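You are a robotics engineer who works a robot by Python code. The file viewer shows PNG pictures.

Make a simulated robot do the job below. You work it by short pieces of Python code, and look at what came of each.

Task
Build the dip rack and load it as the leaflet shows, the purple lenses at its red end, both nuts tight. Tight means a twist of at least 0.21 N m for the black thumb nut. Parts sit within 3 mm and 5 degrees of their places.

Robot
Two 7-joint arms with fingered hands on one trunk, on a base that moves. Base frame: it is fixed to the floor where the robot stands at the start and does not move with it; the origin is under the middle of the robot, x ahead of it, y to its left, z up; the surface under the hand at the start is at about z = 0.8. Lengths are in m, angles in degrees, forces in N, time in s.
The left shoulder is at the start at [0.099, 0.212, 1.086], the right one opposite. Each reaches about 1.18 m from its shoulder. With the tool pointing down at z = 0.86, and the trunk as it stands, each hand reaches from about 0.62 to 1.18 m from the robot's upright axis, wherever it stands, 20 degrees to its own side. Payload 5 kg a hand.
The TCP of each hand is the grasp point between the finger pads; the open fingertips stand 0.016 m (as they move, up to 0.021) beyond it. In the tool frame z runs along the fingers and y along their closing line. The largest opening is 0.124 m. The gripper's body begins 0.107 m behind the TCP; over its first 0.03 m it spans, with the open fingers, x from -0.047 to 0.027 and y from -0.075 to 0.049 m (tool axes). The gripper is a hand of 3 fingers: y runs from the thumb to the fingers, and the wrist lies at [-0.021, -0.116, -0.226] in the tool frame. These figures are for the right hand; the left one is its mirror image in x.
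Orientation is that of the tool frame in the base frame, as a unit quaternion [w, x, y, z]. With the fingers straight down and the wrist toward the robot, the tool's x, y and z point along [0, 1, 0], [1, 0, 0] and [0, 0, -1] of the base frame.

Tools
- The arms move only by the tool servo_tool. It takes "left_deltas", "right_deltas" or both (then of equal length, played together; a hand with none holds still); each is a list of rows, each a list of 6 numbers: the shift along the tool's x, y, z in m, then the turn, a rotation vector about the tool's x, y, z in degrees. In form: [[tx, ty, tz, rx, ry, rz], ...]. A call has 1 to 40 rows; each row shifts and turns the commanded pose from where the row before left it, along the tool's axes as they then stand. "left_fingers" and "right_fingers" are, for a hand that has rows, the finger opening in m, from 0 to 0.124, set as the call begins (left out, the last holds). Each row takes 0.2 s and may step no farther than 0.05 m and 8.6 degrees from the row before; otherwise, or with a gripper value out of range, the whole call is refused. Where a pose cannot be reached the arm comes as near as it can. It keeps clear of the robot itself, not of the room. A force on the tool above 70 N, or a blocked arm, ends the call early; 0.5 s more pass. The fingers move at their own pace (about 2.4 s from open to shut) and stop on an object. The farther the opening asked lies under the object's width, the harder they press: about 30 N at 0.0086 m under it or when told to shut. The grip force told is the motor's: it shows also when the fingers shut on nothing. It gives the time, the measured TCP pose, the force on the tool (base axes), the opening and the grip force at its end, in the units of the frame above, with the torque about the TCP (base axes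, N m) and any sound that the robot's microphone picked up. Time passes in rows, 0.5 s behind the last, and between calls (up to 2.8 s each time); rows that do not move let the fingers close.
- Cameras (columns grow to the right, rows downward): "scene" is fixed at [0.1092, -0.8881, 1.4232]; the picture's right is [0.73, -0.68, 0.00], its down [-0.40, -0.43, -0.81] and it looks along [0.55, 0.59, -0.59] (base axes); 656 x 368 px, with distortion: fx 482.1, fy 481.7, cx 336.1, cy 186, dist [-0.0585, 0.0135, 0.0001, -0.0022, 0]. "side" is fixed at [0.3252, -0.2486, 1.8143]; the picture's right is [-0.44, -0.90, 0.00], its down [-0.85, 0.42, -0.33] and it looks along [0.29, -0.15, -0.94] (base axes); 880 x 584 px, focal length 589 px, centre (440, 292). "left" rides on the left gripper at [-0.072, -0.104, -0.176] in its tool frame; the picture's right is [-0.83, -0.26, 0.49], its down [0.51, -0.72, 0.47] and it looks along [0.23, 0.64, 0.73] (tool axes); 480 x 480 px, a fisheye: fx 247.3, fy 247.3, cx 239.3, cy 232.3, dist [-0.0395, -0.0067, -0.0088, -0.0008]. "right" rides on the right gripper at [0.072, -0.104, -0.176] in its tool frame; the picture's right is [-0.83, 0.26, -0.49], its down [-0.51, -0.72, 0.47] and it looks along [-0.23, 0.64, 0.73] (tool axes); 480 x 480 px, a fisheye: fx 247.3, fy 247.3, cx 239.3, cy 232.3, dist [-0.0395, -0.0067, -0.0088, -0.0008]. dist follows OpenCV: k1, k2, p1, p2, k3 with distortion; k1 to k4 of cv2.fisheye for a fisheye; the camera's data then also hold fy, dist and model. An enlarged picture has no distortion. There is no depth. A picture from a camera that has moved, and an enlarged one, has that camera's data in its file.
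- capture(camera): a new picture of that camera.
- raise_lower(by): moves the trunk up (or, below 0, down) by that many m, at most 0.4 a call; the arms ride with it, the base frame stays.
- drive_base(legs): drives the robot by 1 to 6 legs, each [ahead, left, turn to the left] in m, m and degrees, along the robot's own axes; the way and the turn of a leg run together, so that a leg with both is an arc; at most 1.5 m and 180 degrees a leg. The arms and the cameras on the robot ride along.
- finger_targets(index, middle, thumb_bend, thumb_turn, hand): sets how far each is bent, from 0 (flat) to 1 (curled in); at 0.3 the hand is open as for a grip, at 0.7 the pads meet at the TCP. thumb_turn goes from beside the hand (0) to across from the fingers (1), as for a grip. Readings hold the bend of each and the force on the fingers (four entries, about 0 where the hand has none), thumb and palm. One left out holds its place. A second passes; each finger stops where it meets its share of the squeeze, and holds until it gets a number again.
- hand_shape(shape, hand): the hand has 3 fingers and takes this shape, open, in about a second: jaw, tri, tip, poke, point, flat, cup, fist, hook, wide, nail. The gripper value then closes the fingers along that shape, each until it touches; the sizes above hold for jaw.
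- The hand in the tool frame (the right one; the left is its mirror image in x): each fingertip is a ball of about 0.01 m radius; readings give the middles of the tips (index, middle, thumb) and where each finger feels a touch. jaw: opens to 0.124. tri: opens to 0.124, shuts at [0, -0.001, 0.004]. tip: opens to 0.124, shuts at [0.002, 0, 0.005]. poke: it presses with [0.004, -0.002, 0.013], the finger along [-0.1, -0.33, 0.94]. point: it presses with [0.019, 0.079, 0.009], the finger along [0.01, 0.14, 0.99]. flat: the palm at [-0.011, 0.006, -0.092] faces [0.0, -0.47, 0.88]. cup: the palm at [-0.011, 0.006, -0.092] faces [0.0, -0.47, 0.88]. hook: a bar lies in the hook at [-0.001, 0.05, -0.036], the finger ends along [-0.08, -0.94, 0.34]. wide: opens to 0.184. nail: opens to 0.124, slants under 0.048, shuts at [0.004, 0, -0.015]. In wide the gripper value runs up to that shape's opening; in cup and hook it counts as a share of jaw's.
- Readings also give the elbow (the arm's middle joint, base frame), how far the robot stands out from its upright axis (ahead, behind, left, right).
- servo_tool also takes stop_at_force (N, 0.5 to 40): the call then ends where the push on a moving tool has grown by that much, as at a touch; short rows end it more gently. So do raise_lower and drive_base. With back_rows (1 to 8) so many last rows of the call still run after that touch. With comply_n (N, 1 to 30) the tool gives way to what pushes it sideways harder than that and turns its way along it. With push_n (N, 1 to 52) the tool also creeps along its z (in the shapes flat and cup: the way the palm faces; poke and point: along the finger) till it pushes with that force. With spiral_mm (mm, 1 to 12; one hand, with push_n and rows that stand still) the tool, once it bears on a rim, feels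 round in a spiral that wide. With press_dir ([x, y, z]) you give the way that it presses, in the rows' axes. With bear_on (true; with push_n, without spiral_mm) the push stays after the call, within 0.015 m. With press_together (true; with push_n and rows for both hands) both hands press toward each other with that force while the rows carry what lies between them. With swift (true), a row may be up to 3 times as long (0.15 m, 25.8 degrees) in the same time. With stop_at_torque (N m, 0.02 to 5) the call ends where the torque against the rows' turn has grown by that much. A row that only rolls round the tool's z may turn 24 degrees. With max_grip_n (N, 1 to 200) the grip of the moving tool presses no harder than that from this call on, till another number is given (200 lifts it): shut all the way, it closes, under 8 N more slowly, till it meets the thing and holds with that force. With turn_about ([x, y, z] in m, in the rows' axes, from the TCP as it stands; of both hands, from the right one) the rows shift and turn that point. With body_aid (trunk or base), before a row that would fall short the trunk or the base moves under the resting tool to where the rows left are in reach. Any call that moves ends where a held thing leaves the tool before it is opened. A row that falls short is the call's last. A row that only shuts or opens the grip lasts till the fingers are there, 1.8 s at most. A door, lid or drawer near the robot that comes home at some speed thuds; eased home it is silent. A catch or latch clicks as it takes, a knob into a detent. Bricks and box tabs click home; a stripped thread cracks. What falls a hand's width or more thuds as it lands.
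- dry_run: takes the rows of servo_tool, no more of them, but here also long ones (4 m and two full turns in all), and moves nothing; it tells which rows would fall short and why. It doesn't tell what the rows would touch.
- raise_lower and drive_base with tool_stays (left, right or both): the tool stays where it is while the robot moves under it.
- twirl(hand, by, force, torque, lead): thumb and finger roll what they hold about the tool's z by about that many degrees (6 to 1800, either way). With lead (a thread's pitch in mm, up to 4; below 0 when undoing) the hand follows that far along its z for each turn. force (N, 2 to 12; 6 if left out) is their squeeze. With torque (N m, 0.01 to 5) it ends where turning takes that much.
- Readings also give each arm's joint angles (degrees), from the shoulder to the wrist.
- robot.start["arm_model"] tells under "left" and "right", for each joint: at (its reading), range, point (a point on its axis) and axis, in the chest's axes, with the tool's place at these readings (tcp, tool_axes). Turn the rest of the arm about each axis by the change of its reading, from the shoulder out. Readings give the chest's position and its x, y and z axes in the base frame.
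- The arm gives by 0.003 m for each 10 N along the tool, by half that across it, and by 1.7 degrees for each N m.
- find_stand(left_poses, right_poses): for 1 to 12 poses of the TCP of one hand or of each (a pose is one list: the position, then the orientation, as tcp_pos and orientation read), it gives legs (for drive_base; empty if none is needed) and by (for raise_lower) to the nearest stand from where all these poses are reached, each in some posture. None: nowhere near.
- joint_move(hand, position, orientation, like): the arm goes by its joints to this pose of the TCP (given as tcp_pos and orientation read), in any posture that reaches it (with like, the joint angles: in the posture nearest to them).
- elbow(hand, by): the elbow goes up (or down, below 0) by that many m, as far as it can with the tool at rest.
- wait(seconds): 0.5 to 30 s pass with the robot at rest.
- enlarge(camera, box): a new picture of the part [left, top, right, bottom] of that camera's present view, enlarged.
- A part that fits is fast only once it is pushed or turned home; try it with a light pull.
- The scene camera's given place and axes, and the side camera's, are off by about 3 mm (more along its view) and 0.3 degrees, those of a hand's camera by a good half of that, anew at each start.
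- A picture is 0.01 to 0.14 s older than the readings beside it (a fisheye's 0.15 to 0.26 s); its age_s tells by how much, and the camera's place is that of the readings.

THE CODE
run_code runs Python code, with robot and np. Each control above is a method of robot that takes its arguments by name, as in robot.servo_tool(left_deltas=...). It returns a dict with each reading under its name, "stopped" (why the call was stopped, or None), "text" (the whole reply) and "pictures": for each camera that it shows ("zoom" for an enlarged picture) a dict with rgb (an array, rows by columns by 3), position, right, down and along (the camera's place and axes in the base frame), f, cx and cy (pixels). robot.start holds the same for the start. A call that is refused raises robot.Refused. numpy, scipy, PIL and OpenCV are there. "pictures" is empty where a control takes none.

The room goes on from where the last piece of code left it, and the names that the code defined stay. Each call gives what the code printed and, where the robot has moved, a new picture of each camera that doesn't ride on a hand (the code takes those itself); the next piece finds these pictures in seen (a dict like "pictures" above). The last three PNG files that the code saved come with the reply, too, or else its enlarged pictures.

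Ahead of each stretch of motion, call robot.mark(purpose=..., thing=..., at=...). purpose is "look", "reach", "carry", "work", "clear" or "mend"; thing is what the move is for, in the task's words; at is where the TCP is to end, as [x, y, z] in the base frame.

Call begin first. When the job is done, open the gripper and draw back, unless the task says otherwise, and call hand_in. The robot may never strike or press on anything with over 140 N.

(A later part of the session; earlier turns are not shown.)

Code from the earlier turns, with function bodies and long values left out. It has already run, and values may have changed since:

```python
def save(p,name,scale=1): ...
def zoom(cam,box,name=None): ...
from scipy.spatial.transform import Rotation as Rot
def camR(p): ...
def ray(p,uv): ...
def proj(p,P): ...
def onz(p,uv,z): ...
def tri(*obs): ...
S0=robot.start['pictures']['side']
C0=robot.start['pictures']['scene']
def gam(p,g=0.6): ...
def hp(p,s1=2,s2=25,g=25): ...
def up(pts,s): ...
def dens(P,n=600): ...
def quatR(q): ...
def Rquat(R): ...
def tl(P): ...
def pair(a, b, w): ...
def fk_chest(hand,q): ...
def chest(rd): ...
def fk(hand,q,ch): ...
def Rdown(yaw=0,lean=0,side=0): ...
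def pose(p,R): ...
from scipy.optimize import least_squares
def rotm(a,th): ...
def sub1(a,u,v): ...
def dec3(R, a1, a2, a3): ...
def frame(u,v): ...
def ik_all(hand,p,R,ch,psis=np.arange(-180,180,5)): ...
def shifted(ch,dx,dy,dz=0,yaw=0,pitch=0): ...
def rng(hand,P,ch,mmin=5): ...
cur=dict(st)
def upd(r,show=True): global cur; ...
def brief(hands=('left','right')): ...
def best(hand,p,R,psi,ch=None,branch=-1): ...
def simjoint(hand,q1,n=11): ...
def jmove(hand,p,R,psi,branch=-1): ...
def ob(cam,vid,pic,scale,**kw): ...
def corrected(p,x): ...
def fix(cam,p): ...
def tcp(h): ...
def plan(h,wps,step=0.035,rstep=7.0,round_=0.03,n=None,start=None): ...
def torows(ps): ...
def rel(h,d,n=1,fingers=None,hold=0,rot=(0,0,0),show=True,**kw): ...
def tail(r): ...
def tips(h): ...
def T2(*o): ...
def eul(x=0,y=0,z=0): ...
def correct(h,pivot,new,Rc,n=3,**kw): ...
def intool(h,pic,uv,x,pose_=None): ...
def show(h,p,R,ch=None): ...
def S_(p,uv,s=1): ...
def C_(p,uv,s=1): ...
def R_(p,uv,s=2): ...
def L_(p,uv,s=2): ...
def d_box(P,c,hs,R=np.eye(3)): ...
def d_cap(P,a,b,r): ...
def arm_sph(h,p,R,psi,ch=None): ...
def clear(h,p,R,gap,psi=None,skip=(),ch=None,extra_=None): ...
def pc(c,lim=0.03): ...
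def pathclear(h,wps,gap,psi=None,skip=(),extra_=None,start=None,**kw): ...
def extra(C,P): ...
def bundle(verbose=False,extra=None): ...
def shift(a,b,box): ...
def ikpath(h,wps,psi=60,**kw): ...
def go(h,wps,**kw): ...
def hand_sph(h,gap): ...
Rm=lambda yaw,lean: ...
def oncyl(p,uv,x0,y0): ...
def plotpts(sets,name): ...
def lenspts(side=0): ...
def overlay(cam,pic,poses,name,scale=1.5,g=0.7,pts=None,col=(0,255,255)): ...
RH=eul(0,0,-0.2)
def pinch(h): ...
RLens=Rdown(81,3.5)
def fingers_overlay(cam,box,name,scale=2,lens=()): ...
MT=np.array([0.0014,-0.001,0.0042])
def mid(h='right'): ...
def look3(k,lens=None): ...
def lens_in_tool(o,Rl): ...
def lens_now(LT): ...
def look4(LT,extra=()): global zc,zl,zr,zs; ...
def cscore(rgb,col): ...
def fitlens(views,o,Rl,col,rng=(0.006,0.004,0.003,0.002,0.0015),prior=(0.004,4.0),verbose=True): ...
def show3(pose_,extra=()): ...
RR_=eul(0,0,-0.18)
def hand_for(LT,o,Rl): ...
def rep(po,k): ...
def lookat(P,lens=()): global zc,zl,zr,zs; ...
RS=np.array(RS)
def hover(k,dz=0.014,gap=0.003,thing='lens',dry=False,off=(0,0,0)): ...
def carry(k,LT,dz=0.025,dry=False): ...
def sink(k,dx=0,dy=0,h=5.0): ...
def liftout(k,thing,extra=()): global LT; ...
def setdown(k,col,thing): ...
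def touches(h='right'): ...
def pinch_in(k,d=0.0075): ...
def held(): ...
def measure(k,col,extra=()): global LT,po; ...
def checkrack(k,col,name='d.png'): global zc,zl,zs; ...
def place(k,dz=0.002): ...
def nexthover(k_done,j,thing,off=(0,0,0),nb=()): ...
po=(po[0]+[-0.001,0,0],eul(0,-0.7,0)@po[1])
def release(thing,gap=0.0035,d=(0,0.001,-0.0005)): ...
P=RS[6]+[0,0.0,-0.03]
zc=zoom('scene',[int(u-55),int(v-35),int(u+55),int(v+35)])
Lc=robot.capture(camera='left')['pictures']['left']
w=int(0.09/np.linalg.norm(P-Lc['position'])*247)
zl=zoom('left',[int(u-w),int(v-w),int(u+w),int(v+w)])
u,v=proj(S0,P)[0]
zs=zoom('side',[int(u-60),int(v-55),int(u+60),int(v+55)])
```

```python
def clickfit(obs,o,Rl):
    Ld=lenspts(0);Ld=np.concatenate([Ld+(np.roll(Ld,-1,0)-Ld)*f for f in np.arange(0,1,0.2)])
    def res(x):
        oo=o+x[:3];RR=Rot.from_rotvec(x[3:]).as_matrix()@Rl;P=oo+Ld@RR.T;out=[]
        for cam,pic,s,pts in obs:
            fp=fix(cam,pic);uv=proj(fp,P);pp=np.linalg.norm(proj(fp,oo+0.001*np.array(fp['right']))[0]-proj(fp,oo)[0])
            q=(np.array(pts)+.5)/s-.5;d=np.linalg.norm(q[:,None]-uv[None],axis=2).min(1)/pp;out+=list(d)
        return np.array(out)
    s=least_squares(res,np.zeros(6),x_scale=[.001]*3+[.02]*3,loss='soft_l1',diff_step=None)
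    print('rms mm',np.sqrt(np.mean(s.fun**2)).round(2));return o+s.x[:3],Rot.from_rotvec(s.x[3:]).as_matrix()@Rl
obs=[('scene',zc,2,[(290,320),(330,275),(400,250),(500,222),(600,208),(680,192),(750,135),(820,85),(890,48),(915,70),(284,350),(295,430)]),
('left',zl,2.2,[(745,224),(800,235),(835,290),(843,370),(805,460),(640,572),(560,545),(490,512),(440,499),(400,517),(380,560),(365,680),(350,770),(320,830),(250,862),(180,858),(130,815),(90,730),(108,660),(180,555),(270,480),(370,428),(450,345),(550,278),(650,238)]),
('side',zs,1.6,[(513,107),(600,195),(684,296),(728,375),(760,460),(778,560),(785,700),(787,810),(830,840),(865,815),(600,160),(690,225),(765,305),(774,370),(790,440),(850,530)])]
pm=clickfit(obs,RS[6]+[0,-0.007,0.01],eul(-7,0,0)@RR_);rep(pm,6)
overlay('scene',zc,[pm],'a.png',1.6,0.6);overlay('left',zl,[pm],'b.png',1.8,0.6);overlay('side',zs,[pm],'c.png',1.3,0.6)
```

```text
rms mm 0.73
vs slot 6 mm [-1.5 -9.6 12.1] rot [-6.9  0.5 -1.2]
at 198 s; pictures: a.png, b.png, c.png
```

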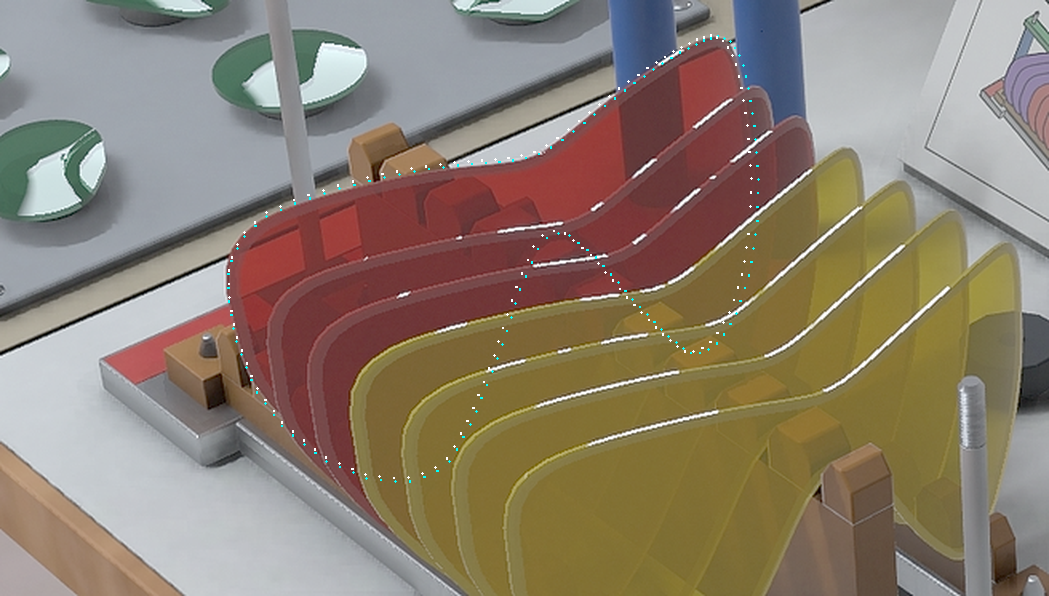

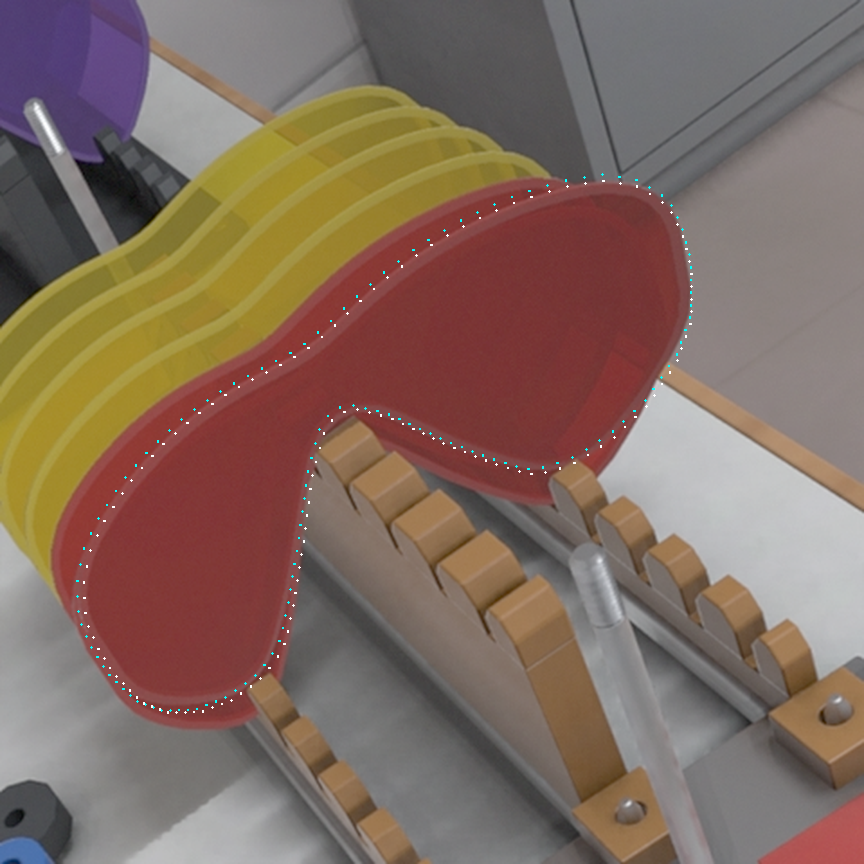

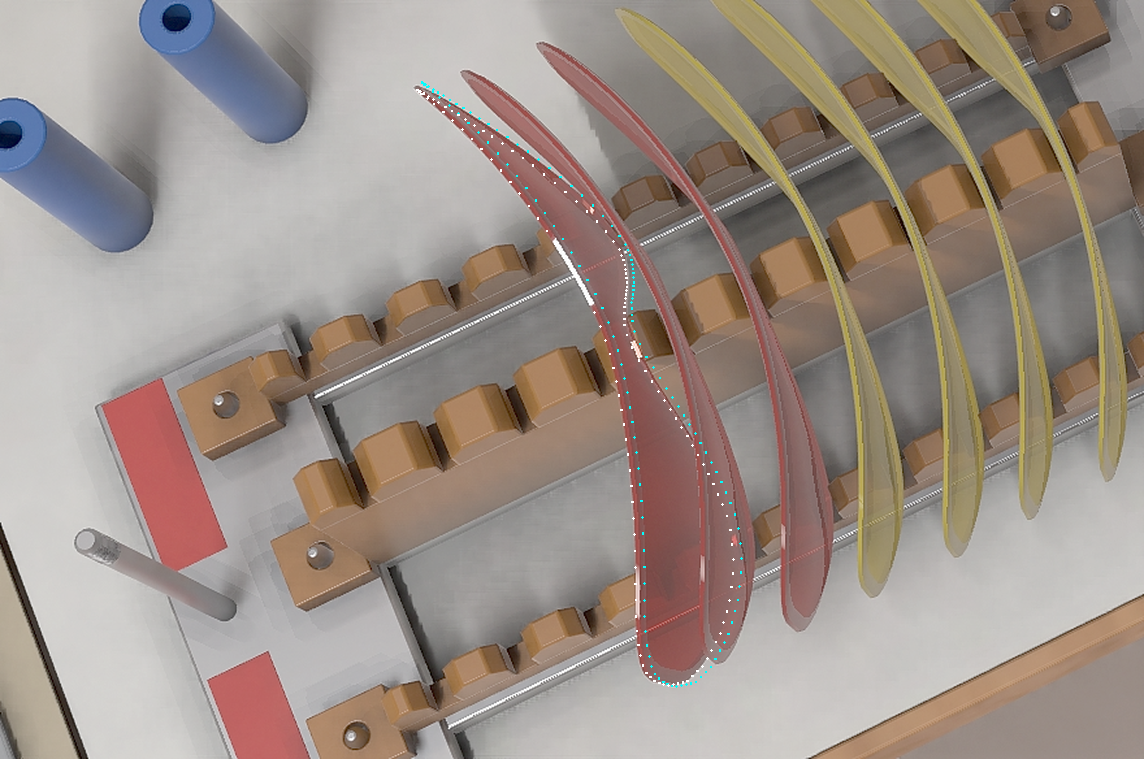

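```python
def release(thing,gap=0.004):
    p,R=tcp('right')
    robot.mark(purpose='clear',thing=thing,at=(p+[0,0,0.02]).tolist())
    r=robot.servo_tool(right_deltas=[[0.]*6]*2,right_fingers=gap);upd(r,False);brief(['right']);tail(r)
    print('finger forces',cur['right_finger forces'],'gap',cur['right_finger_gap'])
    assert cur['right_finger_force']<1.0 and cur['right_finger forces'][0]<0.6
    p,R=tcp('right')
    r=robot.servo_tool(right_deltas=torows([(p,R),(p+[0,0,0.006],R),(p+[0,0,0.020],R)]));upd(r,False)
    print('finger forces',cur['right_finger forces'],cur['t'])
    assert max(cur['right_finger forces'])<0.4
pm=(pm[0]+[0,0.0004,-0.001],pm[1])
Rm=pm[1]@RH.T@RLens
t=pm[0]+pm[1]@np.array([0,0,0.018])-Rm@MT
p,R=tcp('right')
wp=[(np.array([p[0],p[1],0.955]),R),(np.array([t[0],t[1],0.965]),Rm),(t,Rm)]
go('right',wp,step=0.03,round_=0.025,dry=True)
robot.mark(purpose='mend',thing='red lens',at=t.tolist())
go('right',wp,fingers=0.008,step=0.03,round_=0.025,hold=2)
print('mid-dip',((mid()-pm[0])*1000).round(1));tips('right')
look3(pm[0],[pm])
```

```text
16 every row is in reach
right fingertips at the last pose, as now bent (base frame): [[0.571, -0.148, 0.922], [0.584, -0.163, 0.985], [0.57, -0.172, 0.925]]
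t 201.6 stopped: None | base [-0.0308, -0.2179, 0.3] chest [0.021, -0.2164, 1.2598] 26.3
right [0.5727, -0.16, 0.9287] [0.001, 0.088, 0.995, -0.034] F [0.6, 0.7, -0.8] M [0.02, -0.04, -0.01] gap 0.0088 grip 0.0 tip
    q [95.0, 35.6, -75.9, 113.3, 77.4, -64.8, -5.7] elbow [0.4223, -0.6782, 1.1102]
   >> ['left_mean force: [-0.43, -0.12, 0.57]', 'right_mean force: [0.17, 0.09, -0.28]']
mid-dip [ 0.   3.2 17.3]
right tips tool [[0.0028, 0.0133, 0.0055], [-0.0123, -0.0049, -0.057], [-0.0008, -0.0147, 0.0028]] 
   base [[0.5723, -0.1468, 0.9223], [0.5842, -0.1631, 0.986], [0.5709, -0.1748, 0.9269]] forces [0.0, 0.0, 0.0, 0.1, 0.0, 0.0]
at 202 s; pictures: scene, side, a.png, b.png, c.png
```

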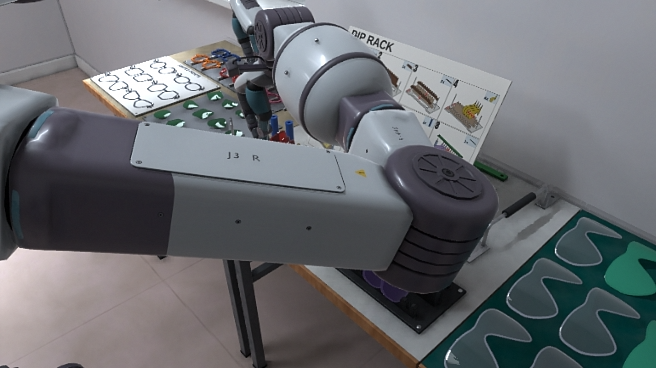

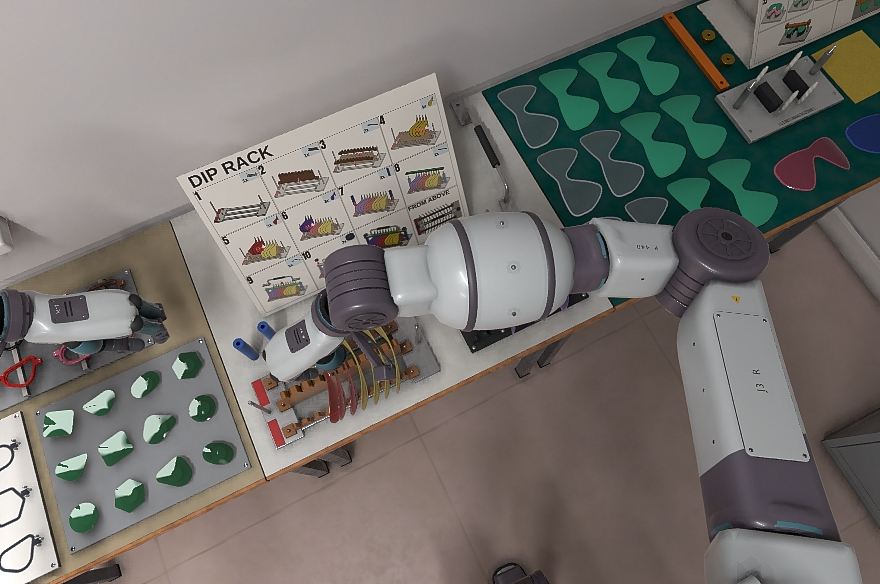

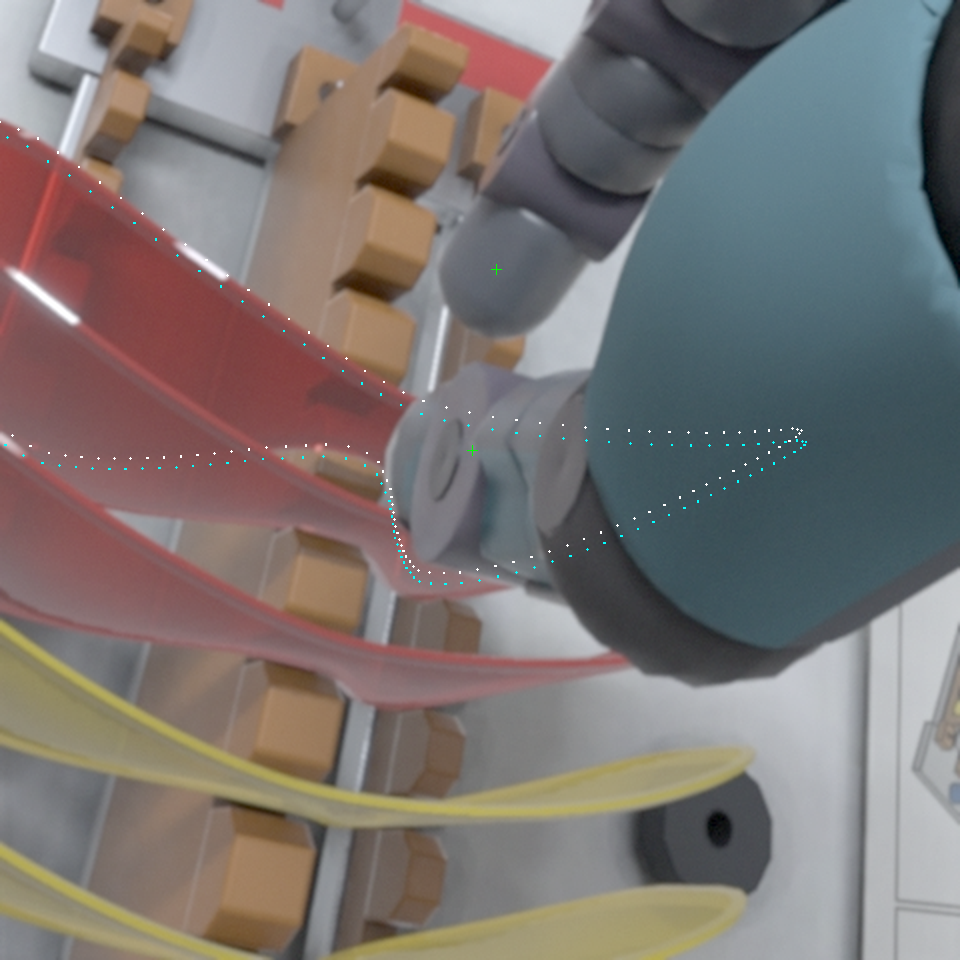

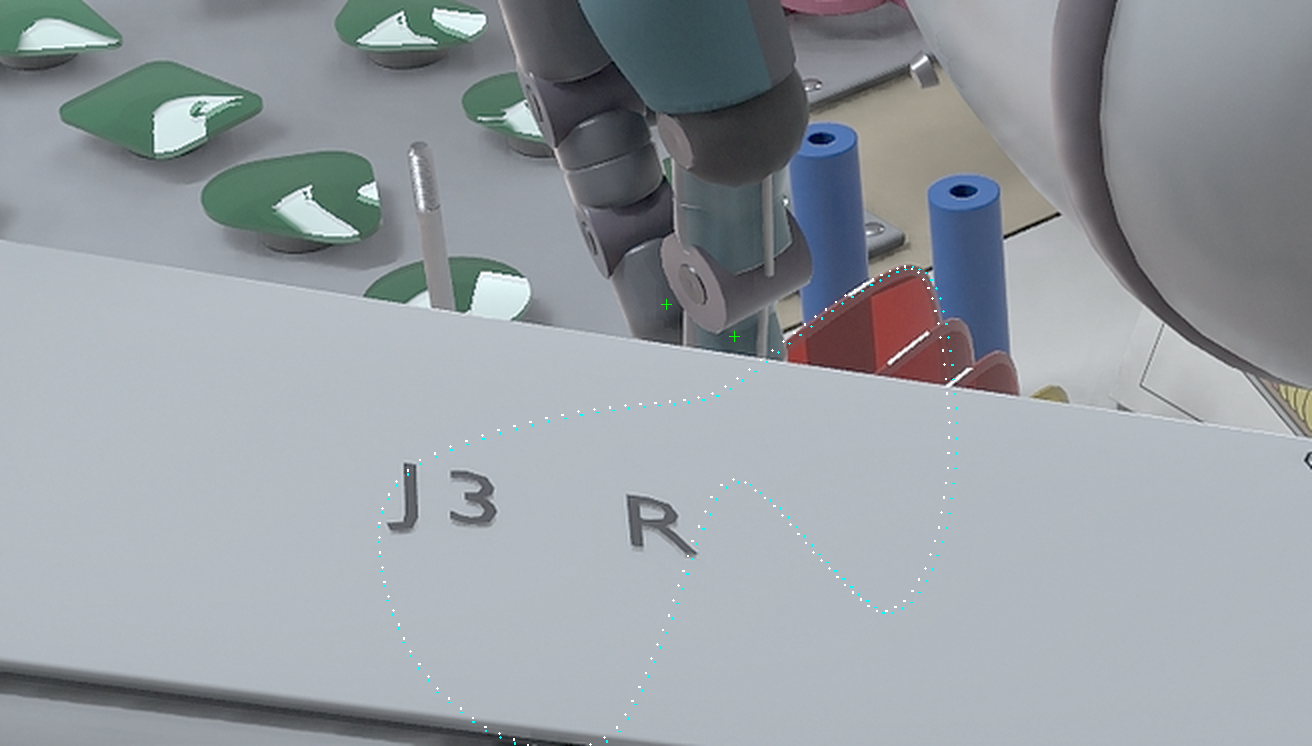

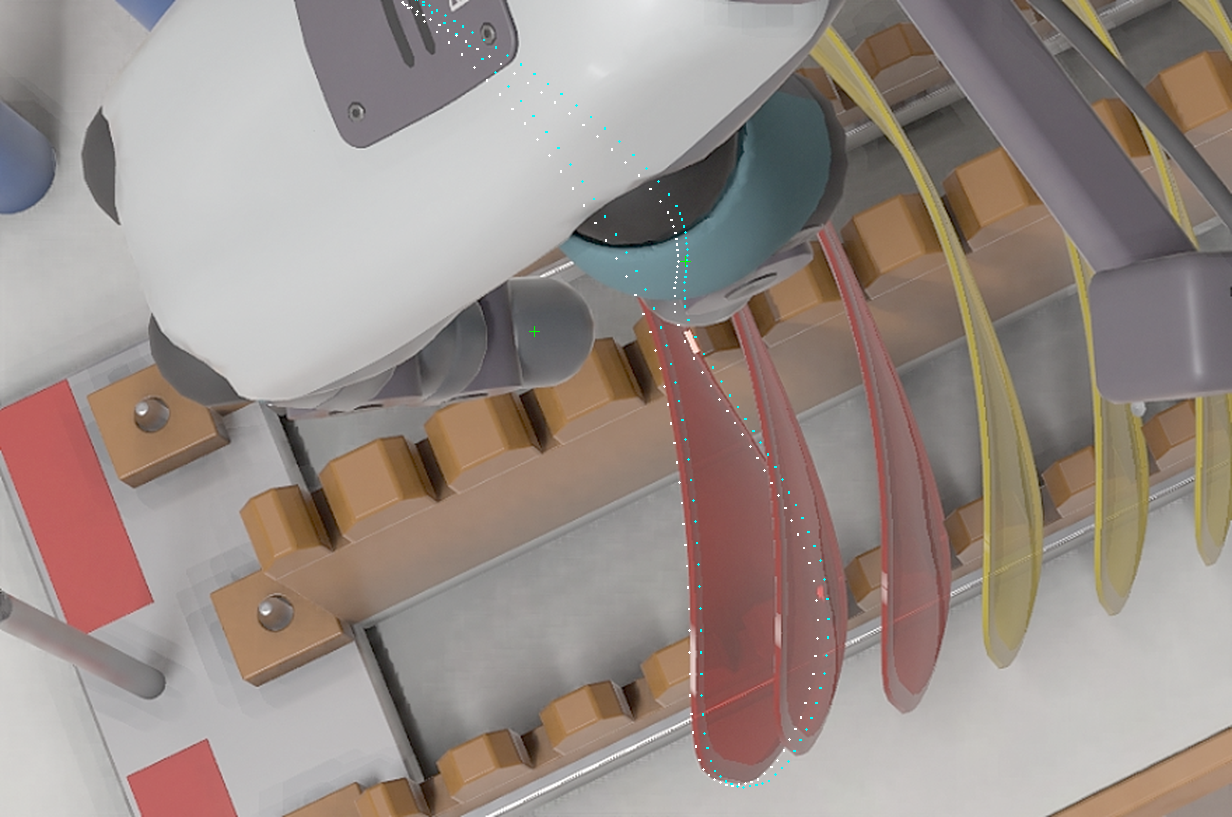

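```python
r=rel('right',[0,-0.0029,-0.0158],n=4,stop_at_force=2.0)
print('mid-dip',((mid()-pm[0])*1000).round(1),cur['right_finger forces'])
assert (mid()-pm[0])[2]<0.004
r=robot.servo_tool(right_deltas=[[0.]*6]*2,right_fingers=0.0,max_grip_n=10);upd(r,False);brief(['right']);tail(r);tips('right');held()
r=rel('right',[0,0.002,0.013],n=3,hold=2);held()
LT=(np.array([0.0018,-0.0005,0.006]),RLens.T@eul(0,0,2.0)@RH)
look4(LT,[(RS[5],RR_)])
```

```text
t 202.8 stopped: None | base [-0.0308, -0.218, 0.3] chest [0.0211, -0.2167, 1.2597] 26.3
right [0.5698, -0.165, 0.913] [-0.001, 0.089, 0.995, -0.034] F [0.0, 0.6, -0.1] M [0.0, 0.01, 0.0] gap 0.0088 grip 0.0 tip
    q [93.7, 35.9, -76.4, 113.1, 76.4, -63.9, -6.3] elbow [0.42, -0.681, 1.1004]
mid-dip [-2.9 -1.8  1.6] [0.1, 0.0, 0.0, 0.0, 0.0, 0.0]
t 204.0 stopped: None | base [-0.0308, -0.218, 0.3] chest [0.0212, -0.2166, 1.2597] 26.3
right [0.5699, -0.1648, 0.913] [0.001, 0.089, 0.995, -0.033] F [1.0, 0.7, 0.1] M [-0.01, -0.02, 0.01] gap 0.0003 grip 10.0 tip
    q [93.7, 35.8, -76.4, 113.1, 76.4, -63.8, -6.3] elbow [0.4204, -0.6781, 1.1009]
   >> ['left_mean force: [-0.06, -0.07, 0.24]', 'right_mean force: [0.17, 0.28, 0.11]', 'right_touch: [[0.0015, -0.0002, 0.0051], -, [0.0015, -0.0021, 0.0045]]']
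right tips tool [[0.0036, 0.0068, 0.005], [-0.0125, -0.005, -0.0611], [0.0006, -0.0101, 0.0034]] 
   base [[0.5675, -0.1578, 0.9075], [0.5816, -0.1679, 0.9744], [0.5675, -0.1748, 0.9103]] forces [7.8, 0.0, 0.0, 0.0, 7.9, 0.0]
t 205.2 stopped: None | base [-0.0308, -0.218, 0.3] chest [0.0211, -0.2166, 1.2598] 26.3
right [0.5709, -0.1606, 0.9255] [0.001, 0.089, 0.995, -0.034] F [-0.1, 0.4, 0.1] M [0.0, 0.02, -0.01] gap 0.0008 grip 9.9 tip
    q [94.6, 35.5, -75.7, 113.2, 77.1, -64.8, -5.8] elbow [0.4259, -0.6773, 1.1099]
   >> ['left_mean force: [-0.42, 0.38, -0.08]', 'right_mean force: [0.0, -0.08, -0.09]', 'right_touch: [[0.0019, 0.0015, 0.0044], -, [0.0015, -0.0012, 0.004]]']
at 205 s; pictures: scene, side, a.png, b.png, c.png
```

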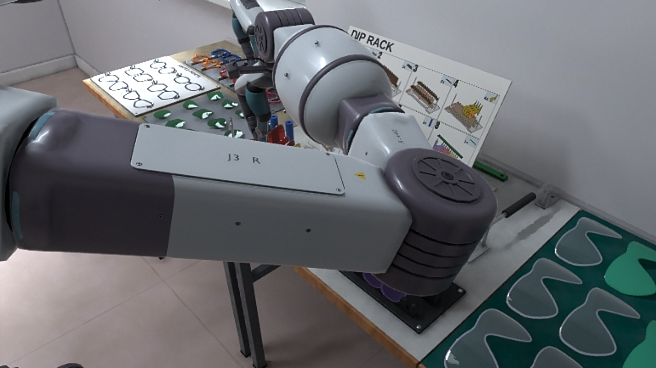

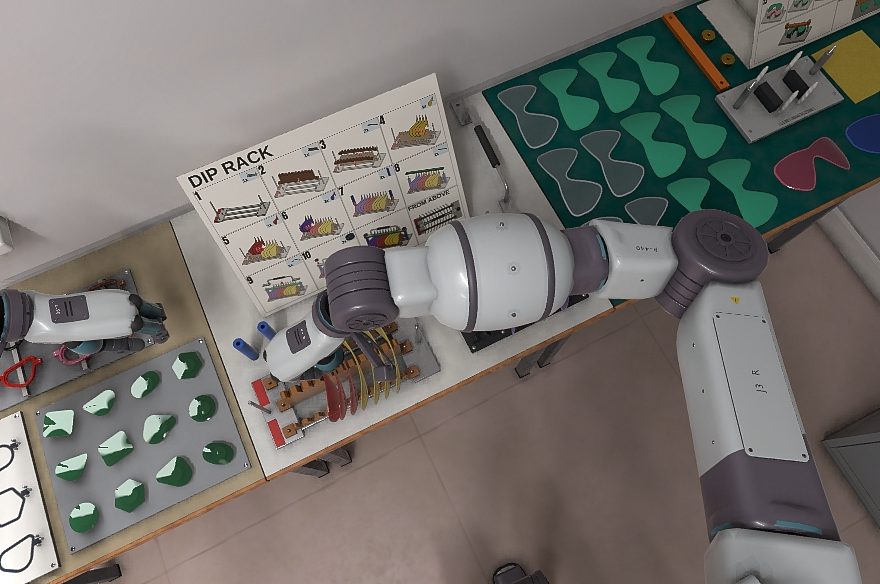

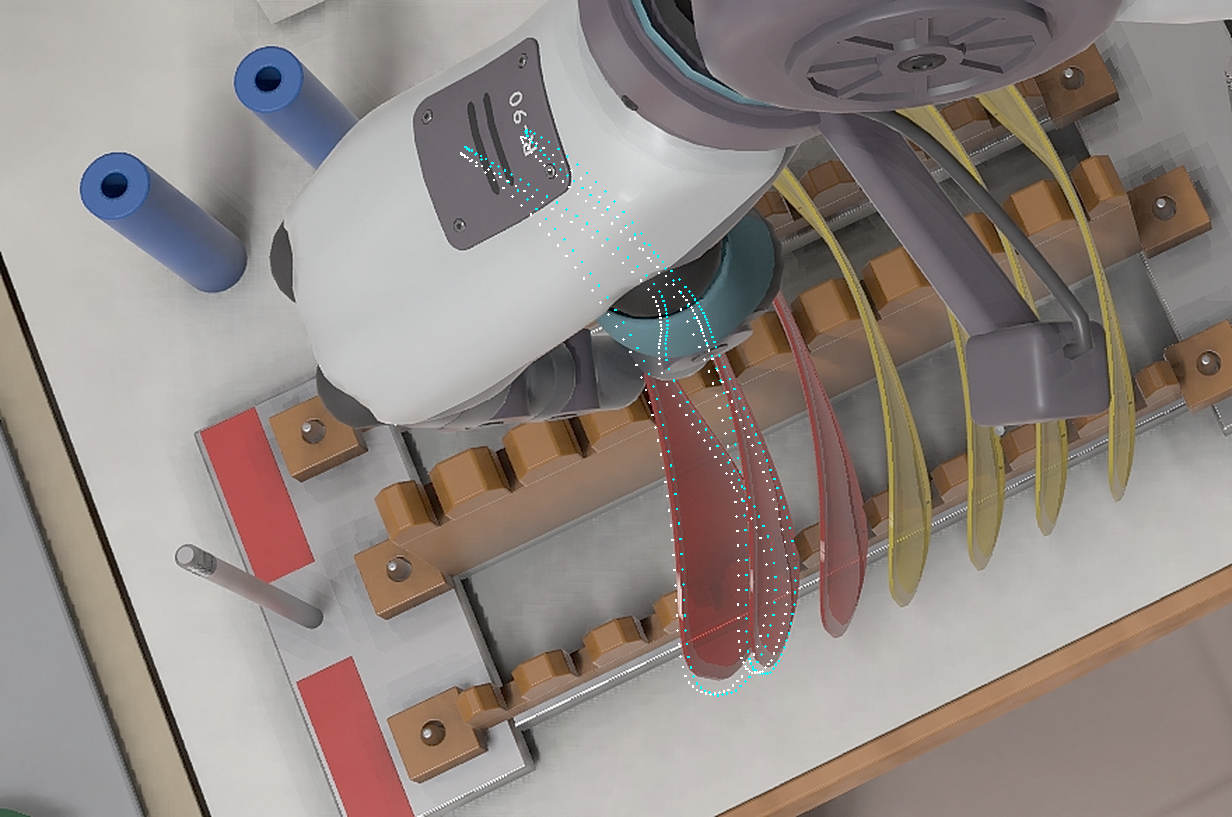

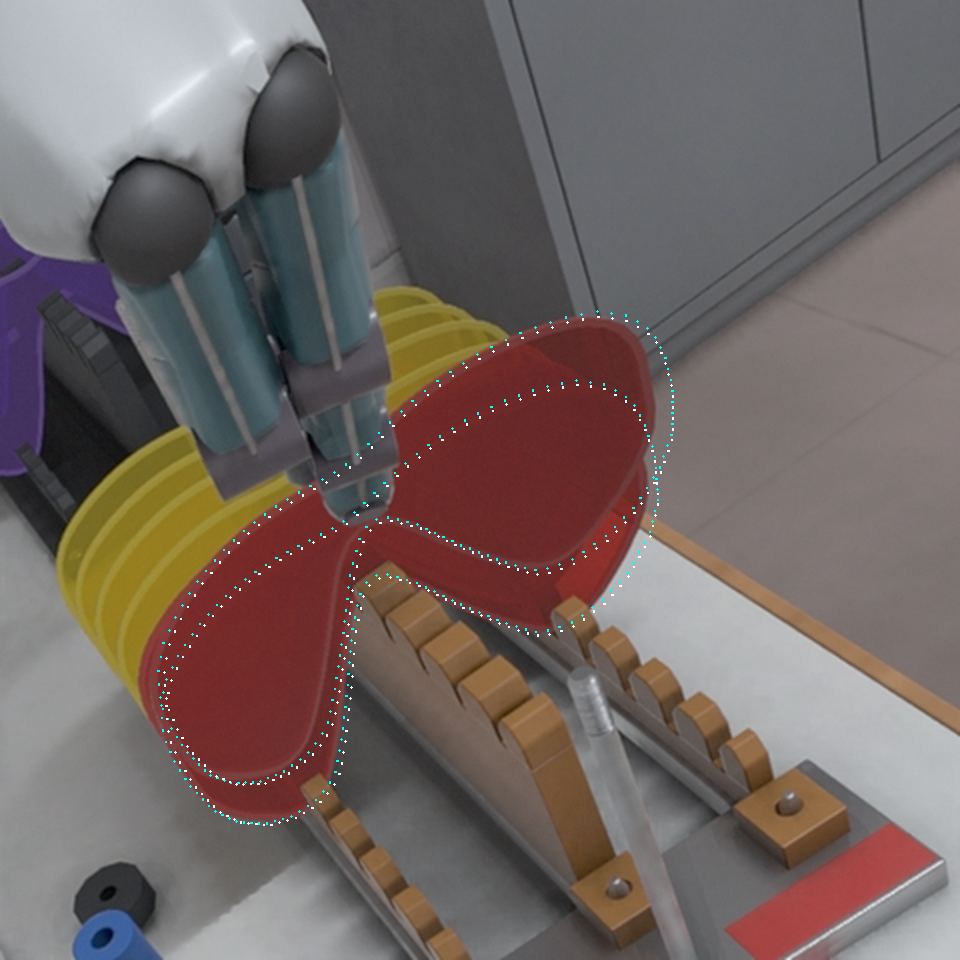

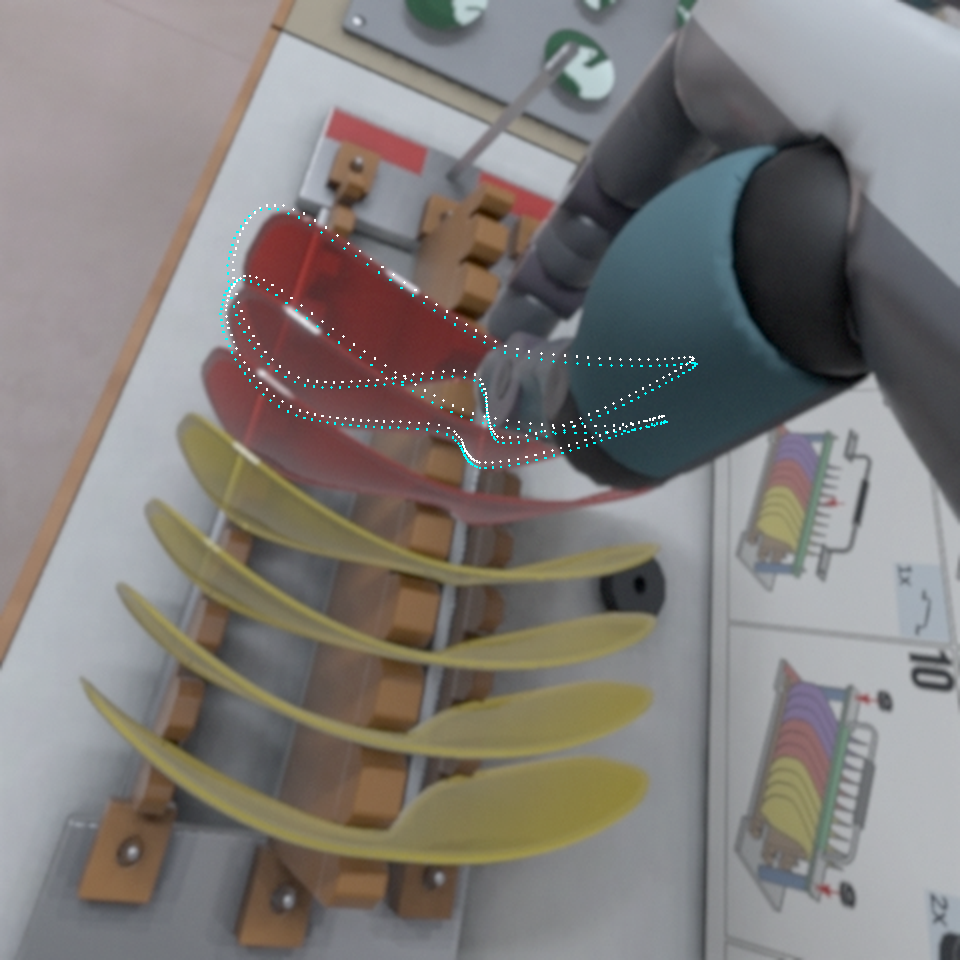

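```python
o,Rl=lens_now(LT);LT=lens_in_tool(o+[0.0035,0,0.001],Rl)
w=hand_for(LT,RS[6]+[0,0,0.024],RR_)
go('right',[w],n=3,hold=2);held()
measure(6,'R')
```

```text
t 206.2 stopped: None | base [-0.0308, -0.218, 0.3] chest [0.0211, -0.2166, 1.2598] 26.3
right [0.5739, -0.1557, 0.9245] [0.003, 0.094, 0.995, 0.031] F [0.4, 0.4, -0.8] M [-0.05, 0.02, 0.02] gap 0.0008 grip 10.3 tip
    q [90.9, 38.0, -73.4, 114.5, 77.3, -58.0, -8.0] elbow [0.4057, -0.6956, 1.0919]
   >> ['left_mean force: [0.39, 0.18, 0.36]', 'right_mean force: [-0.07, 0.53, -0.07]', 'right_touch: [[0.0013, 0.0013, 0.0044], -, [0.0022, -0.0017, 0.0043]]']
fit n [96 35 64 84] med mm [0.23, 0.35, 0.55, 0.36] shift [-3.2  0.3  0.2] rot [-0.8  0.6  1.2]
vs slot 6 mm [-0.2 -0.4 23.5] rot [-0.8  0.6  1.4]
LT [ 1.5 -0.3  4.8]
at 206 s; pictures: scene, side, a.png, b.png, c.png
```

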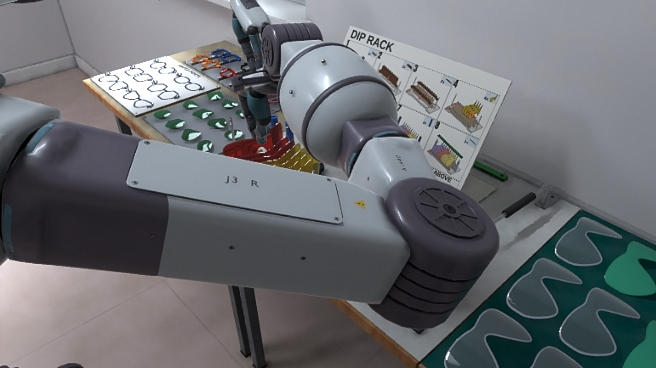

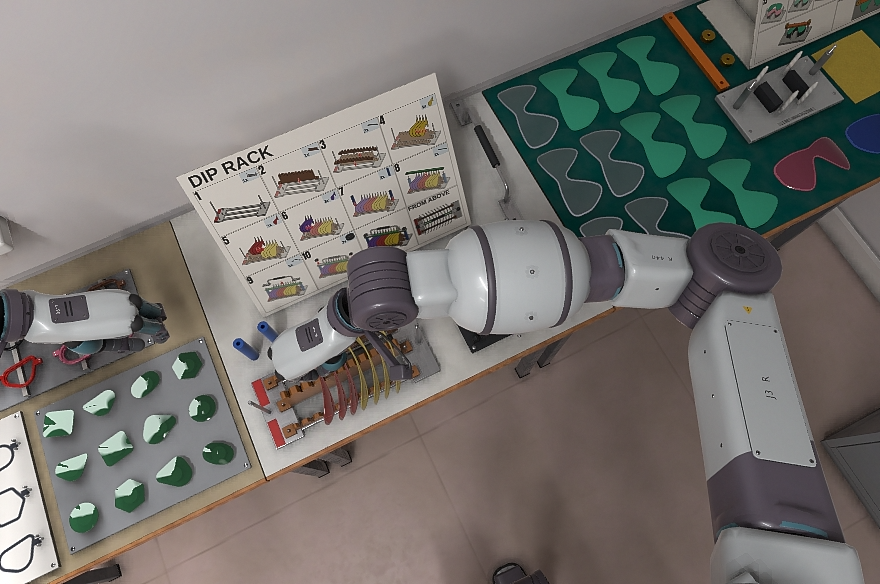

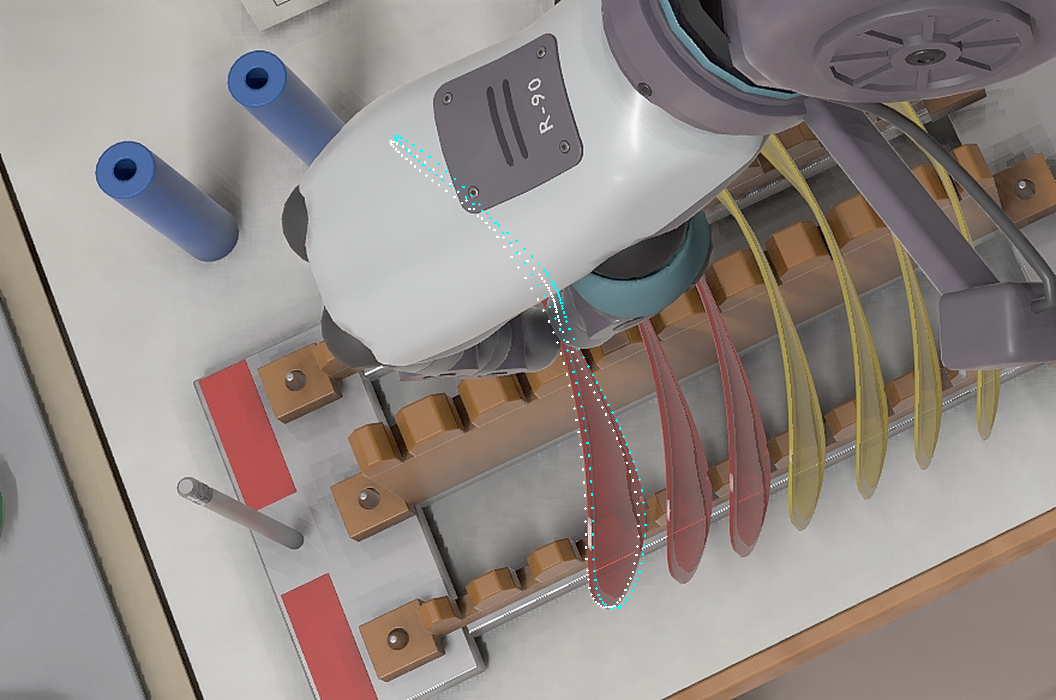

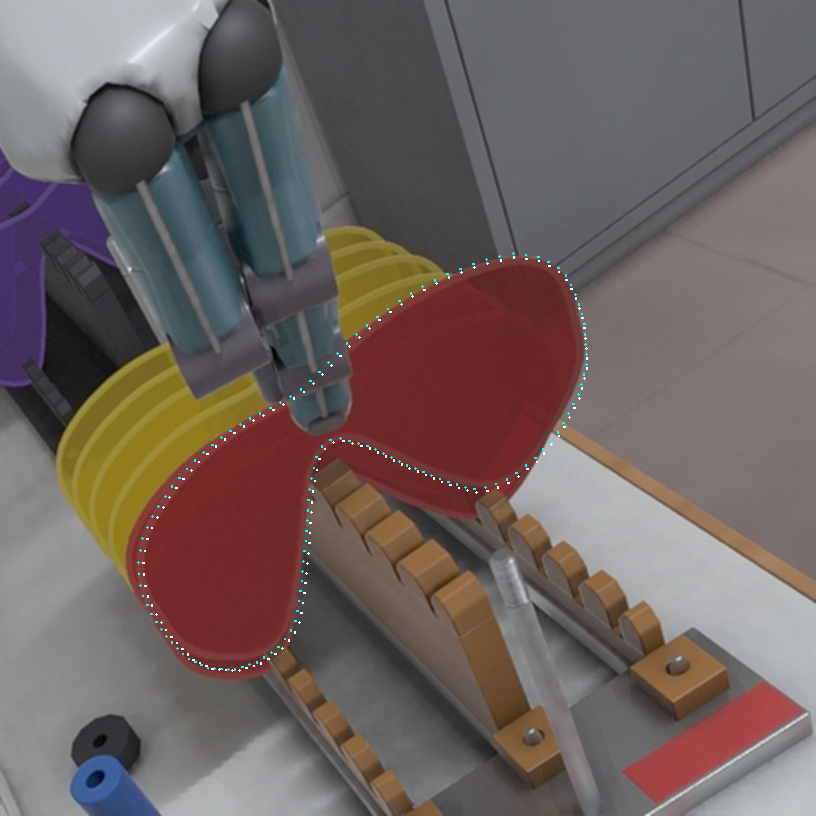

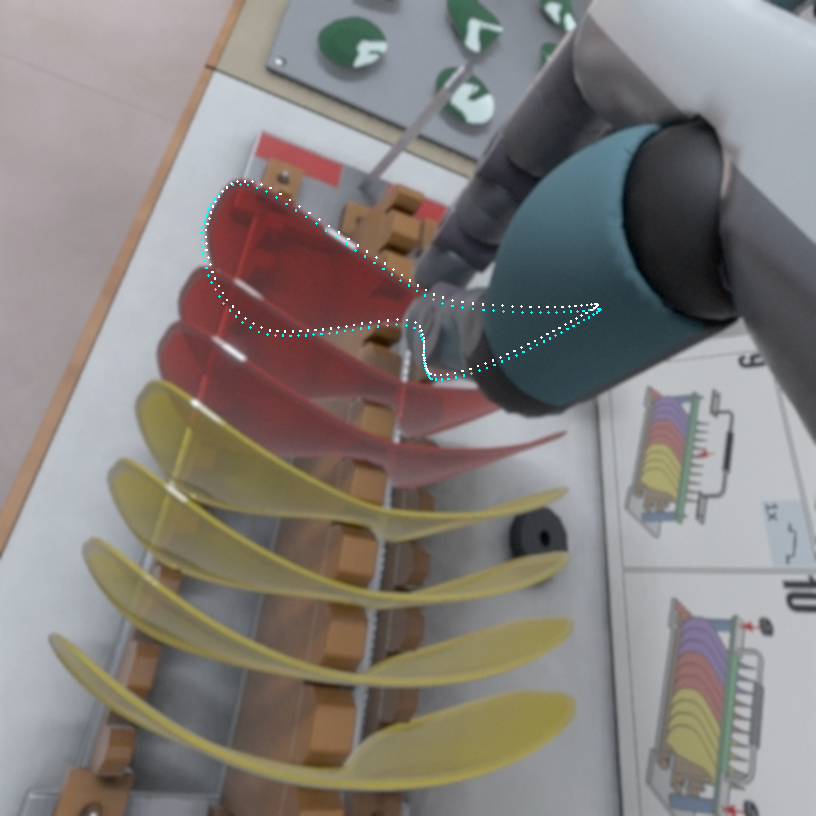

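```python
def place(k,dz=0.0025):
    pt,Rt=hand_for(LT,RS[k]+[0,0.0006,dz],eul(0,0,0.7)@RR_);p,R=tcp('right')
    ps=[(p,R)]+[(p+(pt+[0,0,0.016]-p)*f,Rot.from_rotvec(Rot.from_matrix(Rt@R.T).as_rotvec()*f).as_matrix()@R) for f in(0.5,1.0)]+[(pt+[0,0,z],Rt) for z in(0.012,0.008,0.004,0)]
    r=robot.servo_tool(right_deltas=torows(ps)+[[0.]*6]*2,stop_at_force=2.5);upd(r,False);brief(['right']);tail(r);return r
setdown(6,'R','red lens')
nexthover(6,3,'purple lens',off=(0,0.001,0))
```

```text
t 208.0 stopped: None | base [-0.0308, -0.218, 0.3] chest [0.0206, -0.2172, 1.259] 26.2
right [0.5724, -0.1539, 0.9027] [0.007, 0.099, 0.994, 0.037] F [-0.9, -0.5, 0.2] M [-0.02, -0.03, -0.02] gap 0.0009 grip 10.1 tip
    q [89.2, 38.2, -74.4, 114.3, 75.0, -55.8, -7.7] elbow [0.3978, -0.6972, 1.0787]
   >> ['left_mean force: [0.13, 0.46, -0.11]', 'right_mean force: [-0.03, -0.36, -0.37]', 'right_touch: [[0.0017, 0.001, 0.0043], -, [0.0023, -0.0022, 0.0033]]']
fit n [94 89 50 64] med mm [0.24, 0.7, 0.69, 0.49] shift [ 0.5 -1.2  1.8] rot [-1.  -0.9 -1.3]
vs slot 6 mm [-1.2  0.3  3.5] rot [-1.2 -0.8 -0.5]
LT [ 0.8 -1.2  2.9]
t 208.7 stopped: None | base [-0.0308, -0.218, 0.3] chest [0.0207, -0.2172, 1.2589] 26.2
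right [0.5726, -0.1539, 0.9029] [0.007, 0.099, 0.994, 0.037] F [-0.4, -0.6, -0.1] M [0.01, 0.0, 0.02] gap 0.0025 grip 0.1 tip
    q [89.2, 38.2, -74.4, 114.3, 75.0, -55.8, -7.7] elbow [0.3978, -0.6972, 1.0787]
   >> ['left_mean force: [-0.22, 0.2, 0.17]', 'right_mean force: [-0.15, 0.14, -0.43]', 'right_touch: [[0.001, 0.0011, 0.0043], -, [0.0015, -0.0016, 0.0038]]']
finger forces [0.4, 0.0, 0.0, 0.0, 0.5, 0.1] gap 0.0025
finger forces [0.4, 0.0, 0.1, 0.0, 0.5, 0.0] 209.6
Traceback (most recent call last):
  File "code131", line 5, in <module>
    setdown(6,'R','red lens')
    ~~~~~~~^^^^^^^^^^^^^^^^^^
  File "code110", line 5, in setdown
    release(thing)
    ~~~~~~~^^^^^^^
  File "code128", line 10, in release
    assert max(cur['right_finger forces'])<0.4
           ^^^^^^^^^^^^^^^^^^^^^^^^^^^^^^^^^^^
AssertionError
at 210 s; pictures: scene, side, a.png, b.png, c.png
```

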